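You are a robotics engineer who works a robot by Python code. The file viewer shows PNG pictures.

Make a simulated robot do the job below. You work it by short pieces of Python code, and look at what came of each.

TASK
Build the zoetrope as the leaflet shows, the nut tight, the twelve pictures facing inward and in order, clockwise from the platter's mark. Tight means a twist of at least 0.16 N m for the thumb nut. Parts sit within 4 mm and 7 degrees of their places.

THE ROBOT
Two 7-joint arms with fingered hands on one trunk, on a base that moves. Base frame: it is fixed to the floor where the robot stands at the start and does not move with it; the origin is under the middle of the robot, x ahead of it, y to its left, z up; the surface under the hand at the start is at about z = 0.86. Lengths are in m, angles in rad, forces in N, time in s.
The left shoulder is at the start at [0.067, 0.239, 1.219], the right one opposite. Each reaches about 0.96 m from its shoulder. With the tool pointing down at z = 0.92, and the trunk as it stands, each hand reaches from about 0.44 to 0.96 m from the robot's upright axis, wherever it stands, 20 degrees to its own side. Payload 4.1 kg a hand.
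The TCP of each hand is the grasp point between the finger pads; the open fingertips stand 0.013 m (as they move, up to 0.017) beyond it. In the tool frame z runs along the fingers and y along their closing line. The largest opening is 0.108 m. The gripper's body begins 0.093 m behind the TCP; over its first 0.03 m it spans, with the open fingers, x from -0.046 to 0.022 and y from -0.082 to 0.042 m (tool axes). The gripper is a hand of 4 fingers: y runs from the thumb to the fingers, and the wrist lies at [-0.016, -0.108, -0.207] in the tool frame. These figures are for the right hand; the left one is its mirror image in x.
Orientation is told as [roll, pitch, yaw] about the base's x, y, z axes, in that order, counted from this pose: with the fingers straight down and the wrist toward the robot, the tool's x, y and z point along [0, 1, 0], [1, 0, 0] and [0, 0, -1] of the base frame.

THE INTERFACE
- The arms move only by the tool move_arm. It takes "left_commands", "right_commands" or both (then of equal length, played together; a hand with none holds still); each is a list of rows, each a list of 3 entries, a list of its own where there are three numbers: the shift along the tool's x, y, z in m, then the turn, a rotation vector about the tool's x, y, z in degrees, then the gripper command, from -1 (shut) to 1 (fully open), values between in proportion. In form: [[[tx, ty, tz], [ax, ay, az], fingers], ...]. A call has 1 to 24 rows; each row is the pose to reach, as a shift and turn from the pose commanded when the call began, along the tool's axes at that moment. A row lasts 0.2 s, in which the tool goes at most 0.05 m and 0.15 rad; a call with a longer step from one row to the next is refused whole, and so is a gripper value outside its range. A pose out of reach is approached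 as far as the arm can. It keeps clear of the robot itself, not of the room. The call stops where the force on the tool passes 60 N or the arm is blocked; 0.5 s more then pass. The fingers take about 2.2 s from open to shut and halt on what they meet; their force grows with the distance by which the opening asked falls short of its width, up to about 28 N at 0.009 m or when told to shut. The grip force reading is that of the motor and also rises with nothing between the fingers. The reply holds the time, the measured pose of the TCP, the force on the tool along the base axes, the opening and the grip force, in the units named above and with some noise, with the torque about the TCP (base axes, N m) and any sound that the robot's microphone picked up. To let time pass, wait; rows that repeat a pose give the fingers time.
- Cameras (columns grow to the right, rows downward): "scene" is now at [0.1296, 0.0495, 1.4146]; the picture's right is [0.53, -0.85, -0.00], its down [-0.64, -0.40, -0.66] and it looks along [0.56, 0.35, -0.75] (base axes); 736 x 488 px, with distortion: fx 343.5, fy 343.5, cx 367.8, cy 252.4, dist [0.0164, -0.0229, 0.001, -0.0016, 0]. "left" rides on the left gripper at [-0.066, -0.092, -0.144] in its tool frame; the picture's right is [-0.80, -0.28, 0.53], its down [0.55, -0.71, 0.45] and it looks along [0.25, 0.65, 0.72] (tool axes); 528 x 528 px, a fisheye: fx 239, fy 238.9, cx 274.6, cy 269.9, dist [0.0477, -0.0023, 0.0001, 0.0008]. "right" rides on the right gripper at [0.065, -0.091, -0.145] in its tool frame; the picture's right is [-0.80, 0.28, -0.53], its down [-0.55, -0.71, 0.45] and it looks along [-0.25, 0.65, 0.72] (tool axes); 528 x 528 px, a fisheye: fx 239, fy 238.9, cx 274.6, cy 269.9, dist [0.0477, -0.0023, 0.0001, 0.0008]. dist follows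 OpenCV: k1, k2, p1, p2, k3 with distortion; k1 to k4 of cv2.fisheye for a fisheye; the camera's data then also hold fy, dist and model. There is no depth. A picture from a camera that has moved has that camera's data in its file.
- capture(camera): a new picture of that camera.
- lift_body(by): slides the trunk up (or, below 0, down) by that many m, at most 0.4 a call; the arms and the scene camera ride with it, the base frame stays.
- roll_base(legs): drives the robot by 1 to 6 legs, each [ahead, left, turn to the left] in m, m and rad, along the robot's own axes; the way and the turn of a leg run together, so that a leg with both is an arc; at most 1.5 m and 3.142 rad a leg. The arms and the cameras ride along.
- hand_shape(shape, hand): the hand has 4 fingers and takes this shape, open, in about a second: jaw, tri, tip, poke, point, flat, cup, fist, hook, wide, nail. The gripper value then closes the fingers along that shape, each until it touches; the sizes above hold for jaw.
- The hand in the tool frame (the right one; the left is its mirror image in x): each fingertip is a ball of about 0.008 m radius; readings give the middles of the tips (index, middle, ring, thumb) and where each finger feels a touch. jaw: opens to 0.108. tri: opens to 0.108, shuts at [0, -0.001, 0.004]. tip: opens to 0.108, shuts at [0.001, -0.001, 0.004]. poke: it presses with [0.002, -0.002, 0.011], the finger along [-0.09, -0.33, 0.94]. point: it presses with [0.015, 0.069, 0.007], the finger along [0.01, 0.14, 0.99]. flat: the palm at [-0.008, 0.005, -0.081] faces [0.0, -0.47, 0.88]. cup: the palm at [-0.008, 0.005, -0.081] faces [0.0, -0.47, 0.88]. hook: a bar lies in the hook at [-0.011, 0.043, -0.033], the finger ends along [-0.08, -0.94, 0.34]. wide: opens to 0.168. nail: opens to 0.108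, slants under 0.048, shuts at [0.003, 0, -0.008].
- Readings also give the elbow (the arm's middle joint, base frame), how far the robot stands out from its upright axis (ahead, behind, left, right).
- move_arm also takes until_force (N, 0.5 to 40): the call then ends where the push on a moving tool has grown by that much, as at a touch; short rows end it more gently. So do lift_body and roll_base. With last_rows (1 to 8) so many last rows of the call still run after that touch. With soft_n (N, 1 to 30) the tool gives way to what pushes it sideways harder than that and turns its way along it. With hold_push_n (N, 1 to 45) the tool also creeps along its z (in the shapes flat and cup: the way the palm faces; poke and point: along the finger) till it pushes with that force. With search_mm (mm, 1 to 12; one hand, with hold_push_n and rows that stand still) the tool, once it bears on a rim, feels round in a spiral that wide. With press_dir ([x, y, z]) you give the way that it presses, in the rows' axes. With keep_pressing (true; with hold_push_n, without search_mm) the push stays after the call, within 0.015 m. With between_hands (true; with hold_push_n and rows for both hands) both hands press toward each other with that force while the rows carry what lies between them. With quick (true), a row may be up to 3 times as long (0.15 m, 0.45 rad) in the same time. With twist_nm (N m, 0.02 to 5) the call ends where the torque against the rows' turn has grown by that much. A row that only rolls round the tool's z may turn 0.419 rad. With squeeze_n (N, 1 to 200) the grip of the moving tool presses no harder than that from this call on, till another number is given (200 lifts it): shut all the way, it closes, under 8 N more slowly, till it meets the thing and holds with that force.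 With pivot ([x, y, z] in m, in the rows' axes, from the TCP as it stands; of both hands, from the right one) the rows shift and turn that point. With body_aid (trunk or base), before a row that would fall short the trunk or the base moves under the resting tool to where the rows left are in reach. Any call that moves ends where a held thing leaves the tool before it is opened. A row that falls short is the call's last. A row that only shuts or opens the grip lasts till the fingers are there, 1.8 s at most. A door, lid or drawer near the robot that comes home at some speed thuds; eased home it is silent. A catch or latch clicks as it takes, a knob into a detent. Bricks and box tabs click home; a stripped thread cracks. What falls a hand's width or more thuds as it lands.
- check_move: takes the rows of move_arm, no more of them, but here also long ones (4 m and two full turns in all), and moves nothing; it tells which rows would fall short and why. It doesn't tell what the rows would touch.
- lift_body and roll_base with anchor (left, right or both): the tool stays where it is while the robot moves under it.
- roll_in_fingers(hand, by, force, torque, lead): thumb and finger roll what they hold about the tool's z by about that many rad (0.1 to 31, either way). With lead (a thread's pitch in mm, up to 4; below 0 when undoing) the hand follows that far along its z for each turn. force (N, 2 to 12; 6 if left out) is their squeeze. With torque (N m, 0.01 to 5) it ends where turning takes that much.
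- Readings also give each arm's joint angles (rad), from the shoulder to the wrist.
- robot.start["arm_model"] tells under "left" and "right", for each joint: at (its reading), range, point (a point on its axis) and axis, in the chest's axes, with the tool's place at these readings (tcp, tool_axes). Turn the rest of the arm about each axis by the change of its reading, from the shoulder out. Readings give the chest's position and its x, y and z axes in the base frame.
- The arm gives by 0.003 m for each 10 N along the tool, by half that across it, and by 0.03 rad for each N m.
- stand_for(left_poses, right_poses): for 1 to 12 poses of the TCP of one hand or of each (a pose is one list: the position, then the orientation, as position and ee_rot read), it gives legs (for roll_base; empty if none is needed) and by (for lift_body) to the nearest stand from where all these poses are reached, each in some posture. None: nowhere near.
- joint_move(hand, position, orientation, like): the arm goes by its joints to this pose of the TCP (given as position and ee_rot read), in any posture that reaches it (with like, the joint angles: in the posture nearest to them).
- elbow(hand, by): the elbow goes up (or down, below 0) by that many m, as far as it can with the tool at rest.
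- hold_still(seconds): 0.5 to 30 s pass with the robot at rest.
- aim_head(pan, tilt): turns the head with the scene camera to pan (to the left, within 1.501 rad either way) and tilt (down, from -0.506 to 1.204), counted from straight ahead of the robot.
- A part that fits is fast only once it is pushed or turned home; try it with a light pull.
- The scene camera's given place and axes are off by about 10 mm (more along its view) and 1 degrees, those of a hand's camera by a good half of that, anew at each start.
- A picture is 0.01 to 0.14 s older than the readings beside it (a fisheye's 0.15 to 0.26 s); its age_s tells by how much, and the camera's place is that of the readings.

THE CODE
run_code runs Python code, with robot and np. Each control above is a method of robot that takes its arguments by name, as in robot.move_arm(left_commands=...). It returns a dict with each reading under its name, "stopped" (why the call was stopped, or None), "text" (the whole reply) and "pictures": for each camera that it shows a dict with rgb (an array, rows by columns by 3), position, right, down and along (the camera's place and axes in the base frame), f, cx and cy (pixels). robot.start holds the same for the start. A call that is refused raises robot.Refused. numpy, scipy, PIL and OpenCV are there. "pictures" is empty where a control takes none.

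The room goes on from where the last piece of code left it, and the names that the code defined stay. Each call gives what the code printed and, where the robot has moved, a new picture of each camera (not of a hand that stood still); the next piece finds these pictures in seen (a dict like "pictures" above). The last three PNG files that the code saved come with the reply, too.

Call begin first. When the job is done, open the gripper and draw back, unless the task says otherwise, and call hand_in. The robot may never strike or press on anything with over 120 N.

Request:
begin()

```text
The code runs in /workdir/runs/start0.
time: 0.0
left_position: [0.4508, 0.5026, 1.0873]
left_ee_rot: [-0.002, 0.002, -0.001]
left_contact_force: [-1.0, 0.5, -0.4]
left_torque: [-0.03, -0.02, 0.02]
left_gripper_width: 0.1076
left_gripper_force: 0.1
left_shape: jaw
left_fingertips: [[-0.0089, 0.0613, 0.0039], [0.0107, 0.0609, 0.0039], [0.0283, 0.0627, 0.0005], [0.0068, -0.0613, 0.0017]]
left_joint angles: [-0.14, 1.244, 0.56, 2.356, 1.257, -1.548, 0.55]
left_elbow: [0.0646, 0.6075, 1.11]
right_position: [0.6456, 0.0115, 1.1338]
right_ee_rot: [-0.001, 0.002, 0.002]
right_contact_force: [1.0, -0.4, 0.2]
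right_torque: [0.01, 0.04, -0.02]
right_gripper_width: 0.1079
right_gripper_force: 0.0
right_shape: jaw
right_fingertips: [[0.0083, 0.0608, 0.0033], [-0.0102, 0.0618, 0.0041], [-0.0282, 0.0614, 0.0001], [-0.0068, -0.0613, 0.0023]]
right_joint angles: [1.491, 0.595, -0.874, 1.593, -2.175, 1.717, -2.018]
right_elbow: [0.4613, -0.3217, 1.2538]
trunk travel left (down, up): [-0.725, 0.215]
robot x, y, heading: [-0.0013, 0.0009, -0.003]
stands out: [0.727, 0.289, 0.689, 0.394]
chest position: [0.0043, 0.0023, 1.2182]
chest axes: [[1.0, 0.0, -0.0034], [0.0, 1.0, -0.0018], [0.0034, 0.0018, 1.0]]
head pan, tilt: [0.56, 0.848]
at 0 s; pictures: scene, right, left
```

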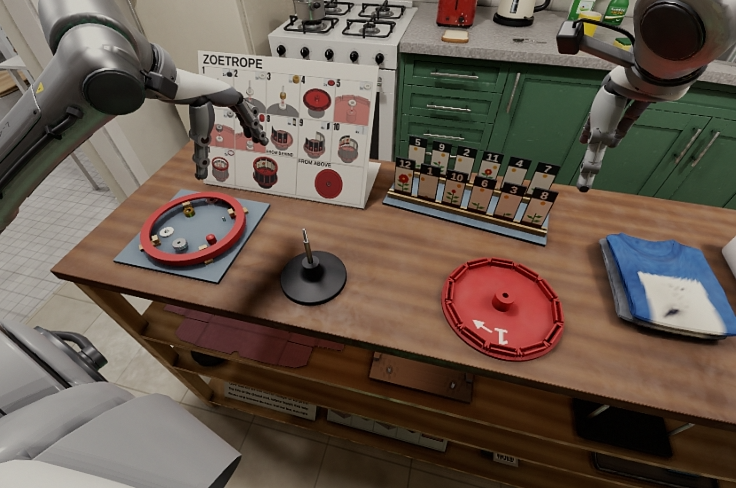

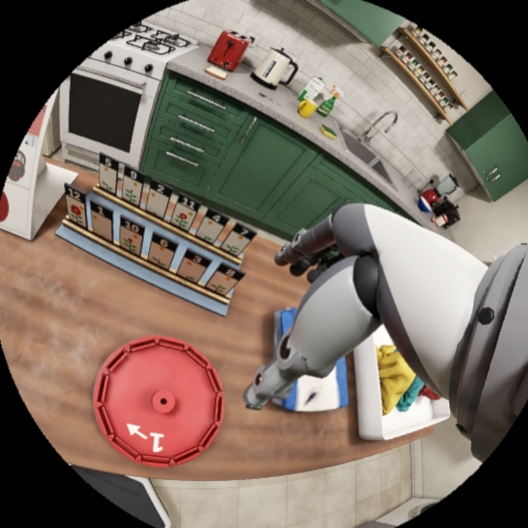

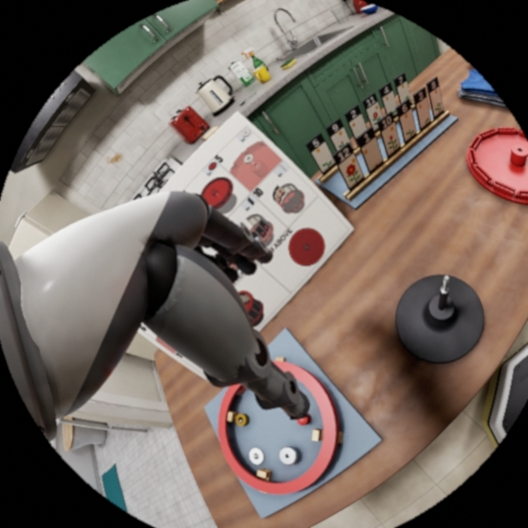

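```python
import numpy as np, cv2, time
from PIL import Image
s=robot.start
print(s.keys())
for k,v in s['pictures'].items():
    print(k,{a:(b if a!='rgb' else b.shape) for a,b in v.items()})
print(s['arm_model'])
def crop(img,box,sc,name):
    im=Image.fromarray(img).crop(box); im=im.resize((int(im.width*sc),int(im.height*sc)),Image.LANCZOS); im.save(name)
crop(s['pictures']['scene']['rgb'],(185,40,395,215),5,'a.png')
crop(s['pictures']['scene']['rgb'],(100,170,370,320),4,'b.png')
crop(s['pictures']['scene']['rgb'],(370,120,590,370),4,'c.png')
```

```text
dict_keys(['stopped', 'text', 'time', 'left_position', 'left_ee_rot', 'left_contact_force', 'left_torque', 'left_gripper_width', 'left_gripper_force', 'left_shape', 'left_fingertips', 'left_joint angles', 'left_elbow', 'right_position', 'right_ee_rot', 'right_contact_force', 'right_torque', 'right_gripper_width', 'right_gripper_force', 'right_shape', 'right_fingertips', 'right_joint angles', 'right_elbow', 'trunk travel left (down, up)', 'robot x, y, heading', 'stands out', 'chest position', 'chest axes', 'head pan, tilt', 'pictures', 'arm_model'])
scene {'position': array([0.1296, 0.0495, 1.4146]), 'right': array([ 5.317e-01, -8.470e-01, -3.000e-04]), 'down': array([-0.6373, -0.3998, -0.6588]), 'along': array([ 0.5579,  0.3504, -0.7523]), 'f': 343.5, 'cx': 367.8, 'cy': 252.4, 'fy': 343.5, 'dist': array([ 0.0164, -0.0229,  0.001 , -0.0016,  0.    ]), 'model': 'radial', 'age_s': 0.114, 'rgb': (488, 736, 3)}
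right {'position': array([0.5525, 0.0772, 1.279 ]), 'right': array([ 0.2841, -0.7971,  0.5328]), 'down': array([-0.7065, -0.5498, -0.4456]), 'along': array([ 0.6481, -0.2499, -0.7194]), 'f': 239.0, 'cx': 274.6, 'cy': 269.9, 'fy': 238.9, 'dist': array([ 0.0477, -0.0023,  0.0001,  0.0008]), 'model': 'fisheye', 'age_s': 0.214, 'rgb': (528, 528, 3)}
left {'position': array([0.359 , 0.4373, 1.2304]), 'right': array([-0.2831, -0.7982, -0.5317]), 'down': array([-0.7073,  0.5482, -0.4464]), 'along': array([ 0.6478,  0.2497, -0.7198]), 'f': 239.0, 'cx': 274.6, 'cy': 269.9, 'fy': 238.9, 'dist': array([ 0.0477, -0.0023,  0.0001,  0.0008]), 'model': 'fisheye', 'age_s': 0.223, 'rgb': (528, 528, 3)}
{'left': {'at': [-0.13963, 1.24459, 0.56025, 2.35672, 1.25646, -1.54846, 0.55013], 'range': [[-1.15192, 2.96706], [-0.40143, 2.56563], [-2.56563, 2.56563], [0.03491, 2.51327], [-2.86234, 2.86234], [-2.00713, 2.00713], [-3.00197, 3.00197]], 'point': [[0.0658, 0.1634, 0.0008], [0.0628, 0.2369, 0.0012], [0.0535, 0.3456, -0.0349], [0.0603, 0.6057, -0.1066], [0.1515, 0.576, -0.0523], [0.3338, 0.5139, 0.0802], [0.3671, 0.514, 0.0365]], 'axis': [[0.001, -0.9548, -0.2973], [0.9907, 0.0414, -0.1295], [0.0805, -0.9461, 0.3136], [0.4337, -0.25, -0.8657], [-0.6913, 0.5239, -0.4977], [-0.4156, -0.8517, -0.3194], [-0.6064, -0.0023, 0.7951]], 'slides': [False, False, False, False, False, False, False], 'tcp': [0.4432, 0.4983, -0.1262], 'tool_axes': [[-0.0001, 1.0, 0.0028], [1.0, 0.0001, 0.0058], [0.0058, 0.0028, -1.0]]}, 'right': {'at': [1.49034, 0.59516, -0.87458, 1.59349, -2.1752, 1.71828, -2.01812], 'range': [[-1.15192, 2.96706], [-0.40143, 2.56563], [-2.56563, 2.56563], [0.03491, 2.51327], [-2.86234, 2.86234], [-2.00713, 2.00713], [-3.00197, 3.00197]], 'point': [[0.0658, -0.1679, 0.0002], [0.0874, -0.2356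, 0.0193], [0.197, -0.2702, 0.021], [0.4611, -0.3229, 0.037], [0.5179, -0.2376, 0.0778], [0.5275, -0.0094, 0.1272], [0.5609, -0.0092, 0.0835]], 'axis': [[-0.001, -0.9559, 0.2938], [-0.0772, -0.2928, -0.9531], [0.9536, -0.3007, 0.0152], [-0.1274, -0.3574, 0.9252], [0.2511, 0.8908, 0.3787], [-0.7172, 0.4339, -0.5453], [0.6062, 0.0024, -0.7953]], 'slides': [False, False, False, False, False, False, False], 'tcp': [0.6369, 0.0074, -0.0791], 'tool_axes': [[-0.0002, 1.0, 0.0028], [1.0, 0.0002, 0.0055], [0.0055, 0.0028, -1.0]]}}
at 0 s; pictures: a.png, b.png, c.png
```

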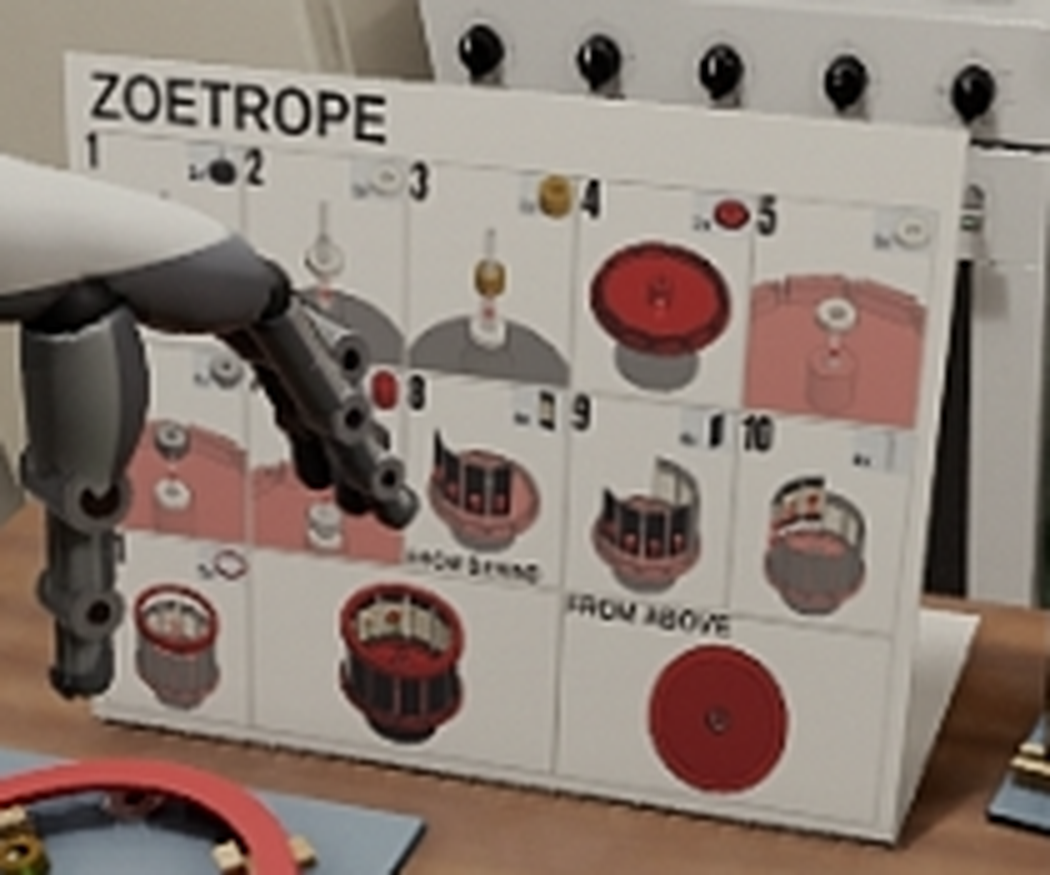

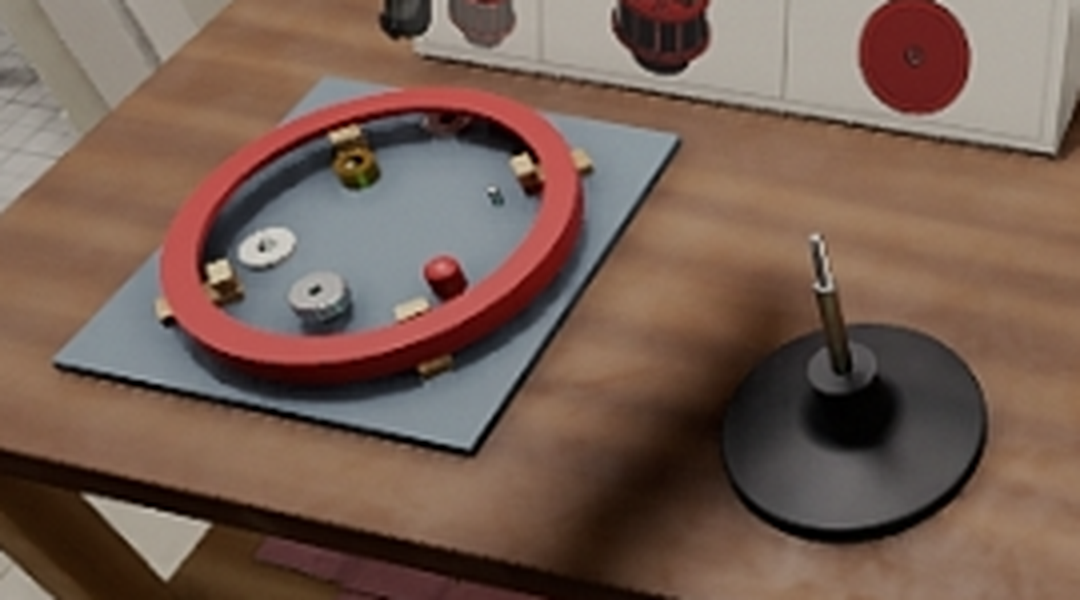

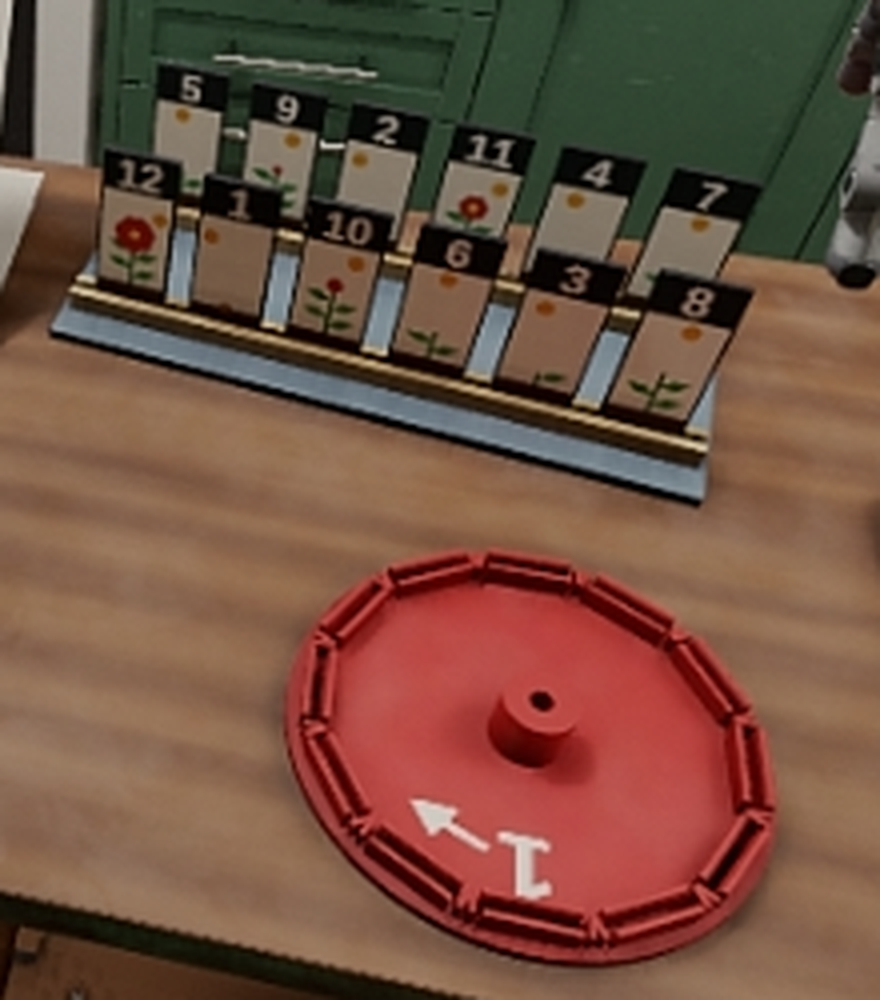

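```python
from scipy.spatial.transform import Rotation as Rot
np.set_printoptions(precision=4,suppress=True,linewidth=160)
R0=np.array([[0,1,0],[1,0,0],[0,0,-1.]]).T
def rpy2R(r): return Rot.from_euler('xyz',r).as_matrix()@R0
def R2rpy(R): return Rot.from_matrix(R@R0.T).as_euler('xyz')
def Kof(c): return np.array([[c['f'],0,c['cx']],[0,c.get('fy',c['f']),c['cy']],[0,0,1.]])
def Rc(c):
    M=np.array([c['right'],c['down'],c['along']]).T
    u,_,vt=np.linalg.svd(M); return u@vt
def ray(c,uv):
    p=np.array(uv,float).reshape(-1,1,2)
    if c['model']=='fisheye':
        x=(p[:,0,0]-c['cx'])/c['f']; y=(p[:,0,1]-c['cy'])/c['fy']
        td=np.hypot(x,y); k=c['dist']; t=td.copy()
        for i in range(15):
            t=t-(t*(1+k[0]*t**2+k[1]*t**4+k[2]*t**6+k[3]*t**8)-td)/(1+3*k[0]*t**2+5*k[1]*t**4+7*k[2]*t**6+9*k[3]*t**8)
        s=np.sin(t)/np.maximum(td,1e-9); d=np.stack([x*s,y*s,np.cos(t)],1)
    else:
        q=cv2.undistortPoints(p,Kof(c),np.array(c['dist']))[:,0]; d=np.c_[q,np.ones(len(q))]
        d/=np.linalg.norm(d,axis=1)[:,None]
    d=d@Rc(c).T
    return d[0] if np.ndim(uv)==1 else d
def proj(c,P):
    P1=np.array(P,float).reshape(-1,3); q=(P1-c['position'])@Rc(c); k=c['dist']
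    if c['model']=='fisheye':
        r=np.hypot(q[:,0],q[:,1]); t=np.arctan2(r,q[:,2]); td=t*(1+k[0]*t**2+k[1]*t**4+k[2]*t**6+k[3]*t**8)
        s=td/np.maximum(r,1e-12); uv=np.c_[c['f']*q[:,0]*s+c['cx'],c['fy']*q[:,1]*s+c['cy']]
    else:
        uv=cv2.projectPoints(q,np.zeros(3),np.zeros(3),Kof(c),np.array(k))[0][:,0]
    return uv[0] if np.ndim(P)==1 else uv
def onz(c,uv,z):
    d=ray(c,uv)
    if d.ndim==1: return c['position']+d*(z-c['position'][2])/d[2]
    return c['position']+d*((z-c['position'][2])/d[:,2])[:,None]
def tri(obs):
    A=np.zeros((3,3));b=np.zeros(3)
    for c,uv in obs:
        d=ray(c,uv);M=np.eye(3)-np.outer(d,d);A+=M;b+=M@c['position']
    P=np.linalg.solve(A,b)
    return P,[np.round(proj(c,P)-uv,1) for c,uv in obs]
def topview(c,cen,half,z,px=800):
    # ortho picture of plane z; up = +x, right = -y
    g=np.linspace(half,-half,px); X,Y=np.meshgrid(cen[0]+g,cen[1]+g,indexing='ij')
    uv=proj(c,np.c_[X.ravel(),Y.ravel(),np.full(X.size,z)]).reshape(px,px,2).astype(np.float32)
    return cv2.remap(c['rgb'],uv[...,0],uv[...,1],cv2.INTER_CUBIC)
def look(c,P,half,px=800,up=(0,0,1)):
    # pinhole view toward P, half = half-width in m at P; returns cam dict
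    a=np.array(P)-c['position'];D=np.linalg.norm(a);a/=D
    r=np.cross(a,up);r/=np.linalg.norm(r);d=np.cross(a,r);f=px/2*D/half
    u,v=np.meshgrid(np.arange(px)-(px-1)/2,np.arange(px)-(px-1)/2)
    Q=c['position']+(a*f+u[...,None]*r+v[...,None]*d).reshape(-1,3)/f
    uv=proj(c,Q).reshape(px,px,2).astype(np.float32)
    return dict(position=c['position'],right=r,down=d,along=a,f=f,fy=f,cx=(px-1)/2,cy=(px-1)/2,dist=np.zeros(5),model='radial',rgb=cv2.remap(c['rgb'],uv[...,0],uv[...,1],cv2.INTER_CUBIC))
def save(img,name): Image.fromarray(img['rgb'] if isinstance(img,dict) else img).save(name)
S0=s['pictures']
sc=S0['scene']
for n,uv in dict(base=(313,277),platter=(503,308),trayNL=(114,261),trayNR=(218,283),trayFR=(270,204),trayFL=(181,189),leafL=(203,183),leafR=(364,208),rackL=(383,203),rackR=(545,245),tabNL=(52,271),tabN=(736,422),tabF=(736,210),tabFL=(192,140)).items():
    print(n,onz(sc,uv,0.86))
print(tri([(sc,(304.5,229)),(S0['left'],(446,277))]))
print(tri([(sc,(505,295)),(S0['right'],(163,401)),(S0['left'],(521,153))]))
print(tri([(sc,(218,283)),(S0['left'],(381,439))]))
print(tri([(sc,(364,208)),(S0['left'],(353,229)),(S0['right'],(29,239))]))
print(tri([(sc,(378,66)),(S0['left'],(238,113))]))
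```

```text
base [0.4263 0.3664 0.86  ]
platter [0.5585 0.0189 0.86  ]
trayNL [0.2392 0.7447 0.86  ]
trayNR [0.3148 0.5166 0.86  ]
trayFR [0.5472 0.5937 0.86  ]
trayFL [0.4703 0.8251 0.86  ]
leafL [0.5168 0.7975 0.86  ]
leafR [0.657  0.3915 0.86  ]
rackL [0.6973 0.3619 0.86  ]
rackR [ 0.7652 -0.0089  0.86  ]
tabNL [0.1551 0.8289 0.86  ]
tabN [ 0.5496 -0.3531  0.86  ]
tabF [ 1.1407 -0.3853  0.86  ]
tabFL [0.6408 0.9912 0.86  ]
(array([0.4287, 0.361 , 1.0015]), [array([ 1.9, -1.8]), array([1.3, 4.6])])
(array([0.5593, 0.0264, 0.8946]), [array([-0.2,  0.5]), array([-0. ,  2.5]), array([-2.1, -0.9])])
(array([0.3185, 0.5162, 0.8573]), [array([ 2.1, -0.4]), array([-0.6,  2.6])])
(array([0.6541, 0.3849, 0.8664]), [array([ 1.7, -0.4]), array([0.8, 1.8]), array([-0.9, -1.3])])
(array([0.7753, 0.4296, 1.1351]), [array([0.1, 1. ]), array([-1. , -0.6])])
at 0 s; pictures: none, as the robot has not moved
```

```python
ST=dict(s); GR={'left':1.0,'right':1.0}
def upd(r):
    global ST,LAST
    LAST=r
    for k,v in r.items():
        if k not in('pictures',): ST[k]=v
    return r
def pose(h): return np.array(ST[h+'_position'],float),rpy2R(ST[h+'_ee_rot'])
def brief(h,r=None):
    r=r or ST
    print(h,'t',r['time'],'p',r[h+'_position'],'rpy',np.round(np.degrees(r[h+'_ee_rot']),1),'F',r[h+'_contact_force'],'T',r[h+'_torque'],'w',r[h+'_gripper_width'],'gf',r[h+'_gripper_force'],'stop',r['stopped'])
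def Ryaw(yaw,pitch=0,roll=0): return rpy2R(np.radians([roll,pitch,yaw]))
def mkrows(h,pos=None,R=None,g=None,step=0.035,astep=0.12,nmin=1):
    p0,Ra=pose(h)
    d=np.zeros(3) if pos is None else Ra.T@(np.array(pos,float)-p0)
    rv=np.zeros(3) if R is None else Rot.from_matrix(Ra.T@R).as_rotvec()
    n=int(max(nmin,np.ceil(np.linalg.norm(d)/step),np.ceil(np.linalg.norm(rv)/astep)))
    g=GR[h] if g is None else g
    return [[(d*(i+1)/n).tolist(),np.degrees(rv*(i+1)/n).tolist(),float(g)] for i in range(n)]
def mv(h,rows,**kw):
    r=upd(robot.move_arm(**{h+'_commands':rows},**kw)); GR[h]=rows[-1][2]
    return r
def go(h,pos=None,R=None,g=None,step=0.035,astep=0.12,nmin=1,hold=0,q=False,**kw):
    while True:
        rows=mkrows(h,pos,R,g,step,astep,nmin)
        if len(rows)+hold<=24:
            r=mv(h,rows+[rows[-1]]*hold,**kw);break
        r=mv(h,rows[:min(20,len(rows)-1)],**kw); nmin=1
        if r['stopped']: break
    if not q or r['stopped']: brief(h)
    return r
def chk(h,pos=None,R=None):
    rows=mkrows(h,pos,R,None,0.1,0.3)
    r=robot.check_move(**{h+'_commands':rows}); print(r['text'] if isinstance(r,dict) else r); return r
def cap(cam):
    r=robot.capture(camera=cam); upd(r); return r['pictures'][cam]
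r=chk('left',[0.42,0.68,1.05],Ryaw(60))
print(r.keys())
```

```text
every row is in reach
left fingertips at the last pose, as now bent (base frame): [[0.457, 0.727, 1.047], [0.44, 0.737, 1.047], [0.425, 0.746, 1.051], [0.382, 0.629, 1.049]]
dict_keys(['stopped', 'text', 'every row is in reach', 'left fingertips at the last pose, as now bent (base frame)', 'pictures'])
at 0 s; pictures: scene
```

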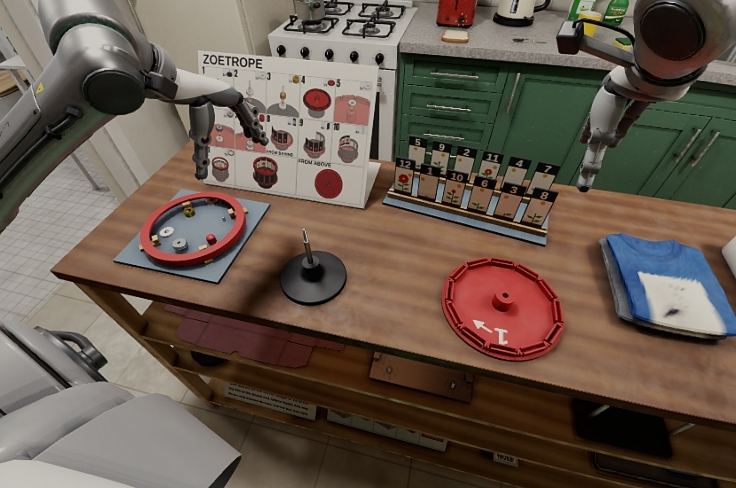

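```python
r=go('left',[0.43,0.72,1.03],Ryaw(60))
print(r['text'])
c=r['pictures']['left']; V1=r['pictures']
save(look(c,[0.64,0.61,1.0],0.30,1000),'a.png')
```

```text
left t 2.5 p [0.4295, 0.7189, 1.0317] rpy [ 0.  -0.3 60. ] F [-0.2, -0.5, 0.0] T [-0.01, 0.02, 0.0] w 0.1076 gf 0.1 stop None
time: 2.5
left_position: [0.4295, 0.7189, 1.0317]
left_ee_rot: [0.0, -0.005, 1.048]
left_contact_force: [-0.2, -0.5, 0.0]
left_torque: [-0.01, 0.02, 0.0]
left_gripper_width: 0.1076
left_gripper_force: 0.1
left_shape: jaw
left_fingertips: [[-0.0089, 0.0613, 0.0039], [0.0107, 0.0609, 0.0039], [0.0283, 0.0627, 0.0005], [0.0068, -0.0613, 0.0017]]
left_joint angles: [-0.188, 1.196, 0.464, 1.977, 0.71, -1.676, 1.079]
left_elbow: [0.0499, 0.6018, 1.0877]
right_position: [0.6429, 0.0114, 1.1353]
right_ee_rot: [-0.001, 0.002, 0.002]
right_contact_force: [-0.6, -0.2, 0.1]
right_torque: [0.01, 0.03, 0.0]
right_gripper_width: 0.1079
right_gripper_force: 0.1
right_shape: jaw
right_fingertips: [[0.0083, 0.0608, 0.0033], [-0.0102, 0.0618, 0.0041], [-0.0282, 0.0614, 0.0001], [-0.0068, -0.0613, 0.0023]]
right_joint angles: [1.491, 0.595, -0.874, 1.595, -2.175, 1.719, -2.018]
right_elbow: [0.4613, -0.3217, 1.2538]
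left joints allow a turn about the tool's z of: [2.793, -1.92]
trunk travel left (down, up): [-0.725, 0.215]
robot x, y, heading: [-0.0013, 0.0009, -0.003]
stands out: [0.726, 0.289, 0.801, 0.394]
chest position: [0.0041, 0.0025, 1.2182]
chest axes: [[1.0, 0.0, -0.0033], [0.0, 1.0, -0.002], [0.0033, 0.002, 1.0]]
head pan, tilt: [0.56, 0.848]
Traceback (most recent call last):
  File "code4", line 4, in <module>
    c=r['pictures']['left']; V1=r['pictures']
      ~~~~~~~~~~~~~^^^^^^^^
KeyError: 'left'
at 2 s; pictures: scene, left
```

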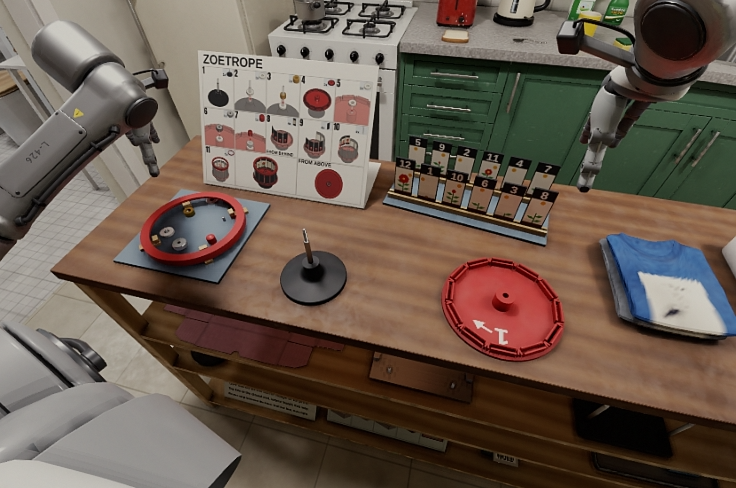

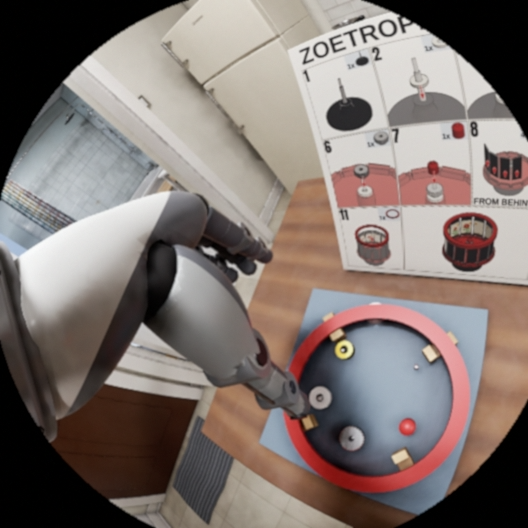

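```python
V1=dict(seen); c=V1['left']
save(look(c,[0.60,0.70,1.0],0.17,1000),'a.png')
save(topview(c,[0.39,0.67],0.14,0.87,900),'b.png')
r=go('left',[0.50,0.60,1.04],Ryaw(42))
V2={'left':cap('left')}
save(look(V2['left'],[0.66,0.54,1.0],0.20,1100),'c.png')
```

```text
left t 4.3 p [0.5008, 0.5993, 1.0386] rpy [-0.2  0.3 42.2] F [-0.7, 0.8, -0.9] T [-0.01, -0.01, 0.01] w 0.1076 gf 0.1 stop None
at 4 s; pictures: scene, left, a.png, b.png, c.png
```

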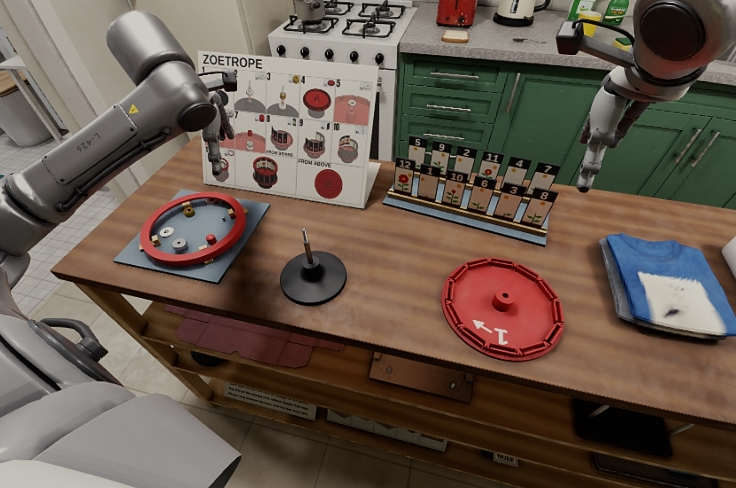

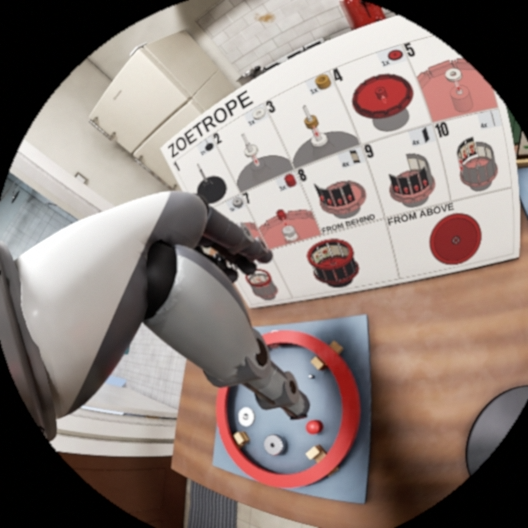

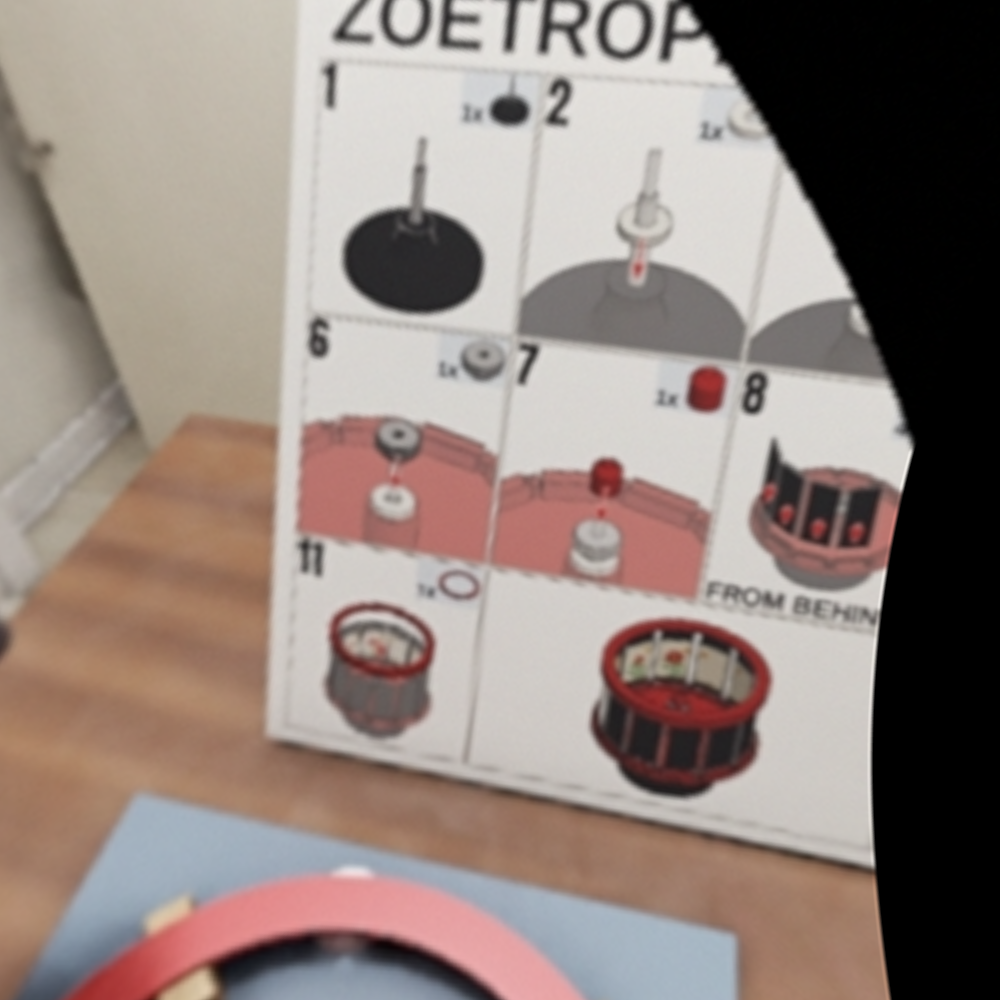

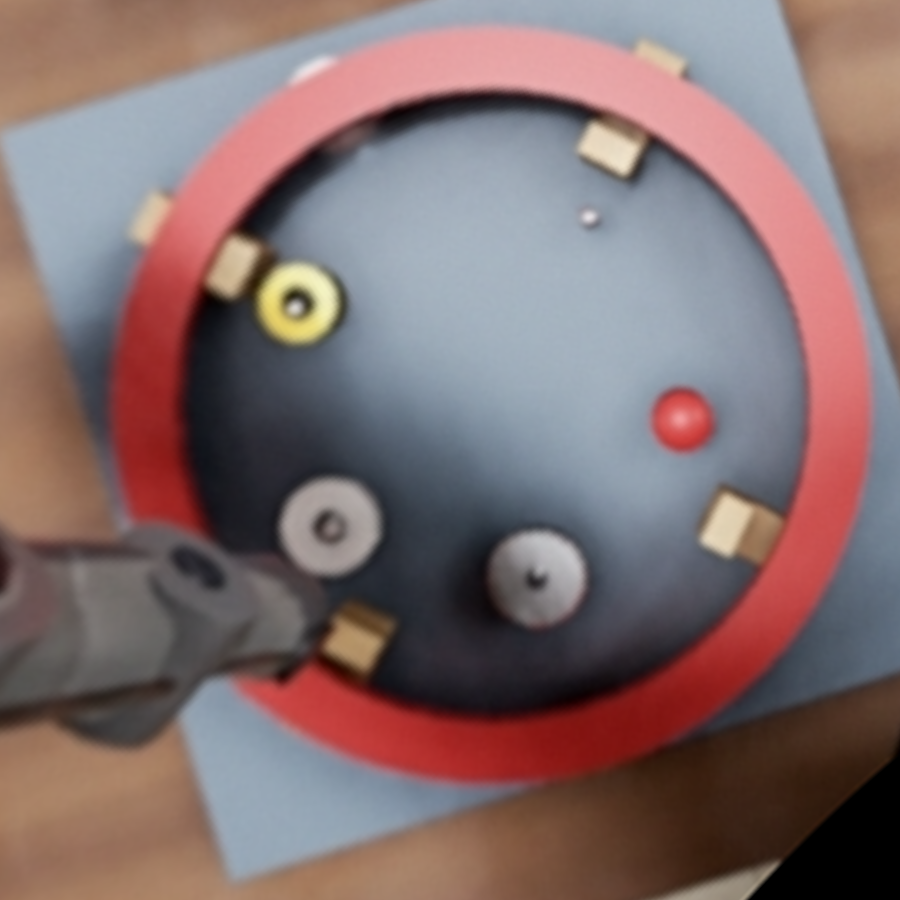

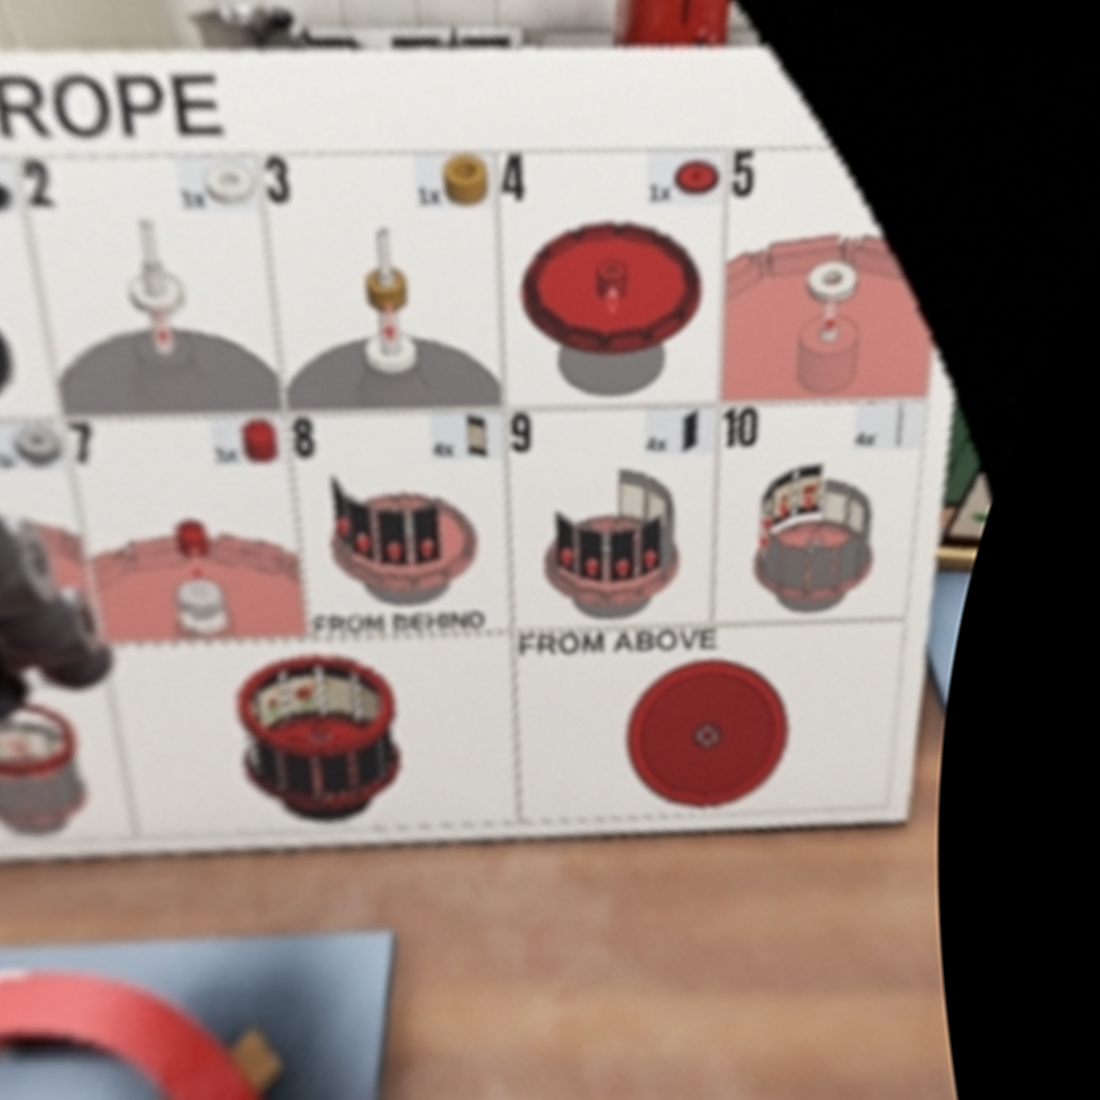

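```python
A=[]
for i in range(8):
    r=robot.hold_still(seconds=0.5); upd(r)
    A.append(list(r['left_position'])+list(r['left_ee_rot'])+list(r['right_position'])+list(r['left_contact_force']))
print(np.array(A))
r=robot.capture(camera='left'); print(r['text']); print({k:v for k,v in r['pictures']['left'].items() if k!='rgb'})
r=robot.capture(camera='left'); print({k:v for k,v in r['pictures']['left'].items() if k!='rgb'})
```

```text
[[ 0.4994  0.5994  1.0385 -0.003   0.006   0.737   0.6432  0.0117  1.1351  0.5     0.1    -0.4   ]
 [ 0.4994  0.5995  1.0385 -0.003   0.006   0.737   0.6432  0.0118  1.1351  1.      0.8     0.    ]
 [ 0.4994  0.5995  1.0385 -0.003   0.006   0.737   0.6432  0.0118  1.1351  0.1     0.     -0.4   ]
 [ 0.4994  0.5995  1.0385 -0.003   0.006   0.737   0.6432  0.0117  1.1351  0.4    -0.3     0.1   ]
 [ 0.4994  0.5995  1.0385 -0.003   0.006   0.737   0.6432  0.0118  1.1351 -0.5     0.4     0.8   ]
 [ 0.4994  0.5995  1.0385 -0.003   0.006   0.737   0.6432  0.0117  1.1351 -0.7     0.9    -1.1   ]
 [ 0.4994  0.5995  1.0385 -0.003   0.006   0.737   0.6432  0.0118  1.1351  0.4     0.4     0.8   ]
 [ 0.4994  0.5995  1.0385 -0.003   0.006   0.737   0.6432  0.0118  1.1351 -0.4    -0.1     0.6   ]]
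taken
{'position': array([0.4755, 0.4911, 1.1843]), 'right': array([ 0.3284, -0.784 , -0.5269]), 'down': array([-0.8917, -0.0731, -0.4469]), 'along': array([ 0.3118,  0.6164, -0.7231]), 'f': 239.0, 'cx': 274.6, 'cy': 269.9, 'fy': 238.9, 'dist': array([ 0.0477, -0.0023,  0.0001,  0.0008]), 'model': 'fisheye', 'age_s': 0.234}
{'position': array([0.4755, 0.4911, 1.1843]), 'right': array([ 0.3284, -0.784 , -0.5269]), 'down': array([-0.8917, -0.0731, -0.4469]), 'along': array([ 0.3118,  0.6164, -0.7231]), 'f': 239.0, 'cx': 274.6, 'cy': 269.9, 'fy': 238.9, 'dist': array([ 0.0477, -0.0023,  0.0001,  0.0008]), 'model': 'fisheye', 'age_s': 0.234}
at 8 s; pictures: scene
```

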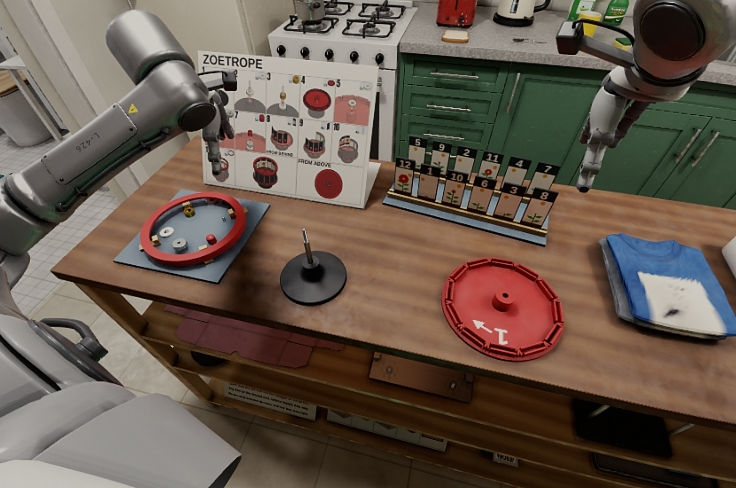

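```python
DB={}
def snap(h,name=None,wait=0.6):
    if wait: upd(robot.hold_still(seconds=wait))
    c=dict(robot.capture(camera=h)['pictures'][h])
    if h!='scene':
        c['tp'],c['tR']=pose(h); c['tips']=np.array(ST[h+'_fingertips'])
    c['hand']=h
    if name: DB[name]=c
    return c
snap('left','L0',0)
go('left',[0.44,0.78,0.98],Ryaw(85)); snap('left','L1')
go('left',[0.44,0.76,0.97],Ryaw(30)); snap('left','L2')
for n in ['L1','L2']: save(topview(DB[n],[0.40,0.67],0.15,0.87,900),n+'.png')
save(look(DB['L1'],[0.49,0.70,0.87],0.06,800,up=(1,0,0)),'c.png')
```

```text
left t 10.3 p [0.4398, 0.7804, 0.9812] rpy [ 0.1 -0.2 84.7] F [-0.6, 0.5, -0.2] T [0.01, -0.01, -0.05] w 0.1076 gf 0.1 stop None
left t 12.8 p [0.4405, 0.7597, 0.9703] rpy [ 0.2  0.2 29.8] F [0.4, 0.7, -0.4] T [0.0, -0.01, -0.01] w 0.1076 gf 0.0 stop None
at 13 s; pictures: scene, left, L1.png, L2.png, c.png
```

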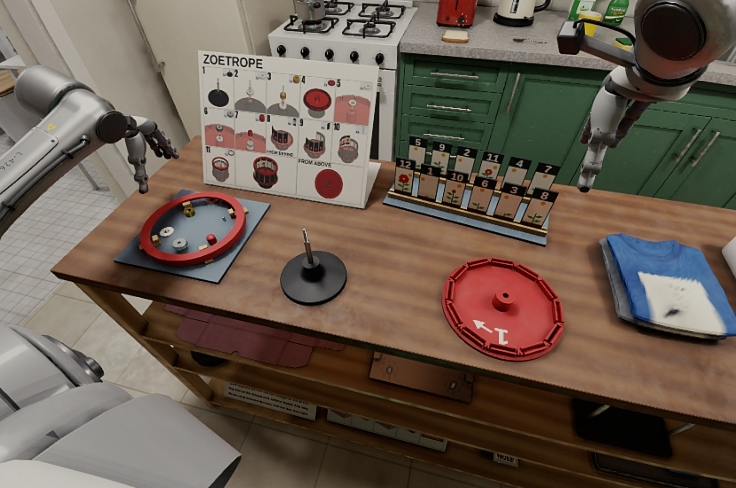

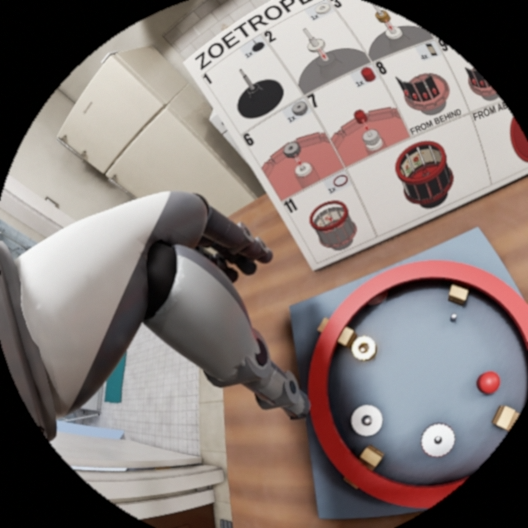

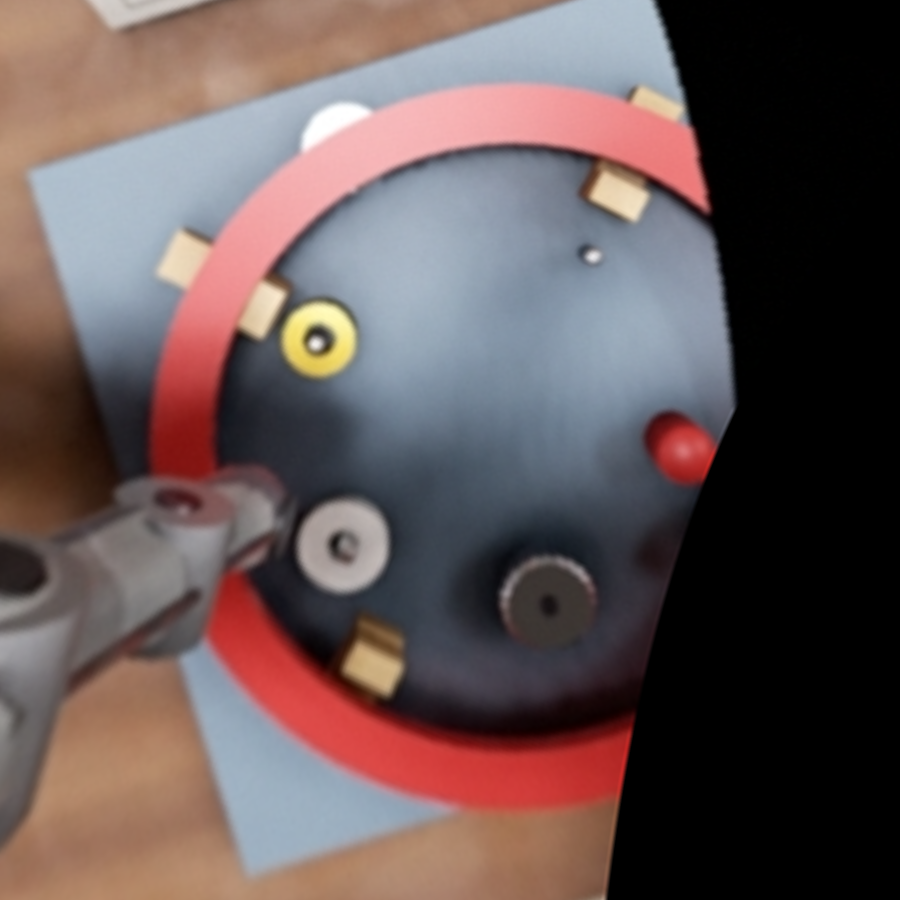

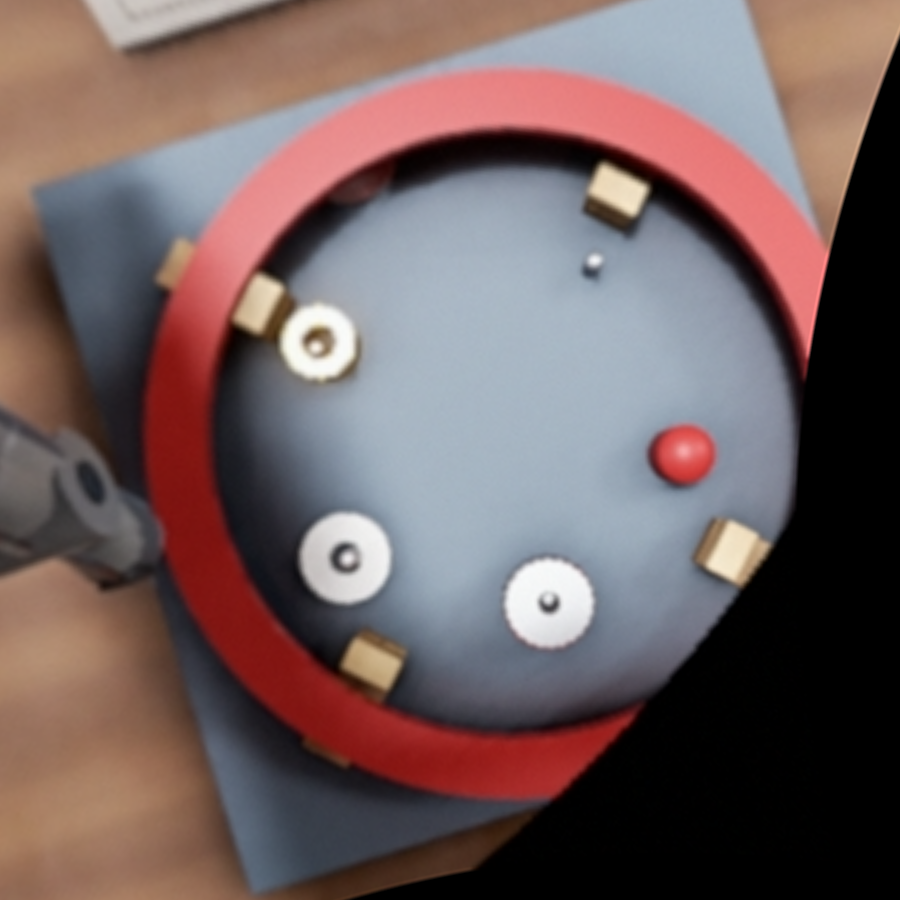

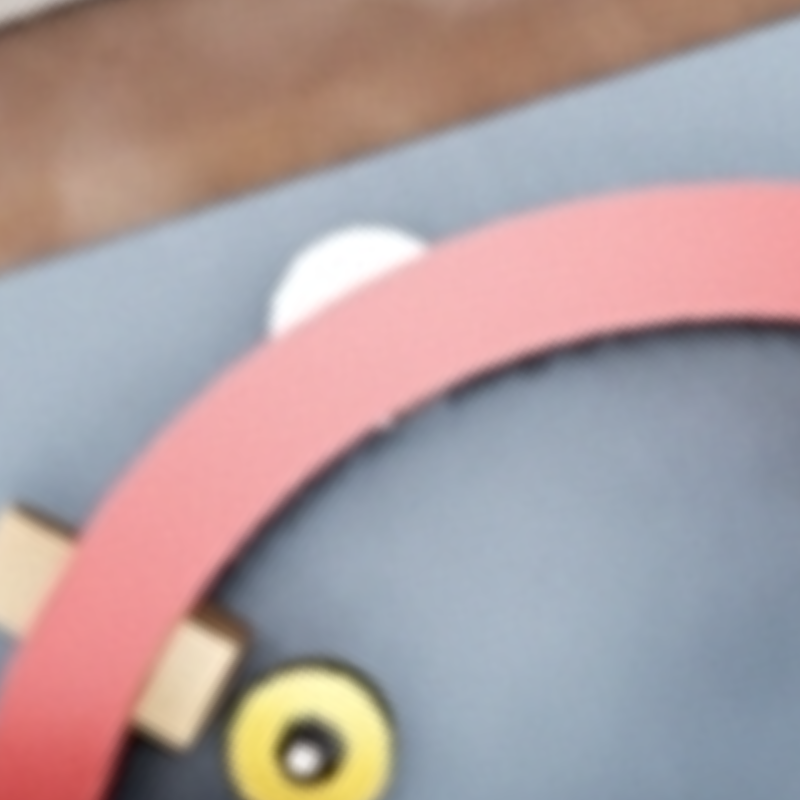

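```python
views=[('L3',[0.42,0.72,0.99],Ryaw(-10,0,0)),
('L4',[0.40,0.70,1.02],Ryaw(20,-25,0)),
('L5',[0.36,0.66,1.02],Ryaw(30,15,-15)),
('L6',[0.40,0.56,1.05],Ryaw(0,-10,20)),
('L7',[0.40,0.47,1.06],Ryaw(-20,0,0)),
('L8',[0.48,0.46,1.06],Ryaw(15,0,0)),
('L9',[0.47,0.34,1.08],Ryaw(-50,0,0))]
for n,p,R in views:
    r=go('left',p,R)
    if r['stopped']: break
    snap('left',n)
def sheet(names,name,cols=3):
    ims=[DB[n]['rgb'] if isinstance(n,str) else n for n in names]
    while len(ims)%cols: ims.append(np.zeros_like(ims[0]))
    save(np.vstack([np.hstack(ims[i:i+cols]) for i in range(0,len(ims),cols)]),name)
sheet(['L3','L4','L5','L6','L7','L8'],'a.png')
```

```text
left t 15.0 p [0.4205, 0.7207, 0.99] rpy [  0.3  -0.1 -10.3] F [0.0, -0.3, 0.6] T [0.01, 0.0, 0.01] w 0.1076 gf 0.0 stop None
left t 17.4 p [0.3994, 0.6995, 1.0209] rpy [ -0.2 -24.8  20.3] F [0.2, 0.0, 0.3] T [0.06, 0.03, 0.01] w 0.1076 gf 0.0 stop None
left t 19.8 p [0.36, 0.6611, 1.0207] rpy [-15.3  15.1  29.7] F [0.6, 0.3, 0.1] T [0.01, -0.01, -0.03] w 0.1076 gf 0.1 stop None
left t 22.4 p [0.4002, 0.559, 1.0487] rpy [ 20.4 -10.    0.3] F [0.3, 0.8, -0.7] T [0.0, -0.05, -0.04] w 0.1076 gf 0.1 stop None
left t 24.4 p [0.4013, 0.4716, 1.0594] rpy [ -0.2   0.3 -20.1] F [-0.1, 0.0, 0.1] T [0.05, 0.01, 0.0] w 0.1076 gf 0.1 stop None
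left t 26.6 p [0.479, 0.457, 1.0605] rpy [-0.2 -0.3 14.8] F [0.0, 0.7, -0.3] T [0.04, 0.0, 0.01] w 0.1076 gf 0.1 stop None
left t 30.3 p [0.4685, 0.3414, 1.0792] rpy [  0.1   0.2 -50.1] F [-0.1, -0.8, -0.7] T [-0.01, -0.03, 0.0] w 0.1076 gf 0.1 stop None
at 31 s; pictures: scene, left, a.png
```

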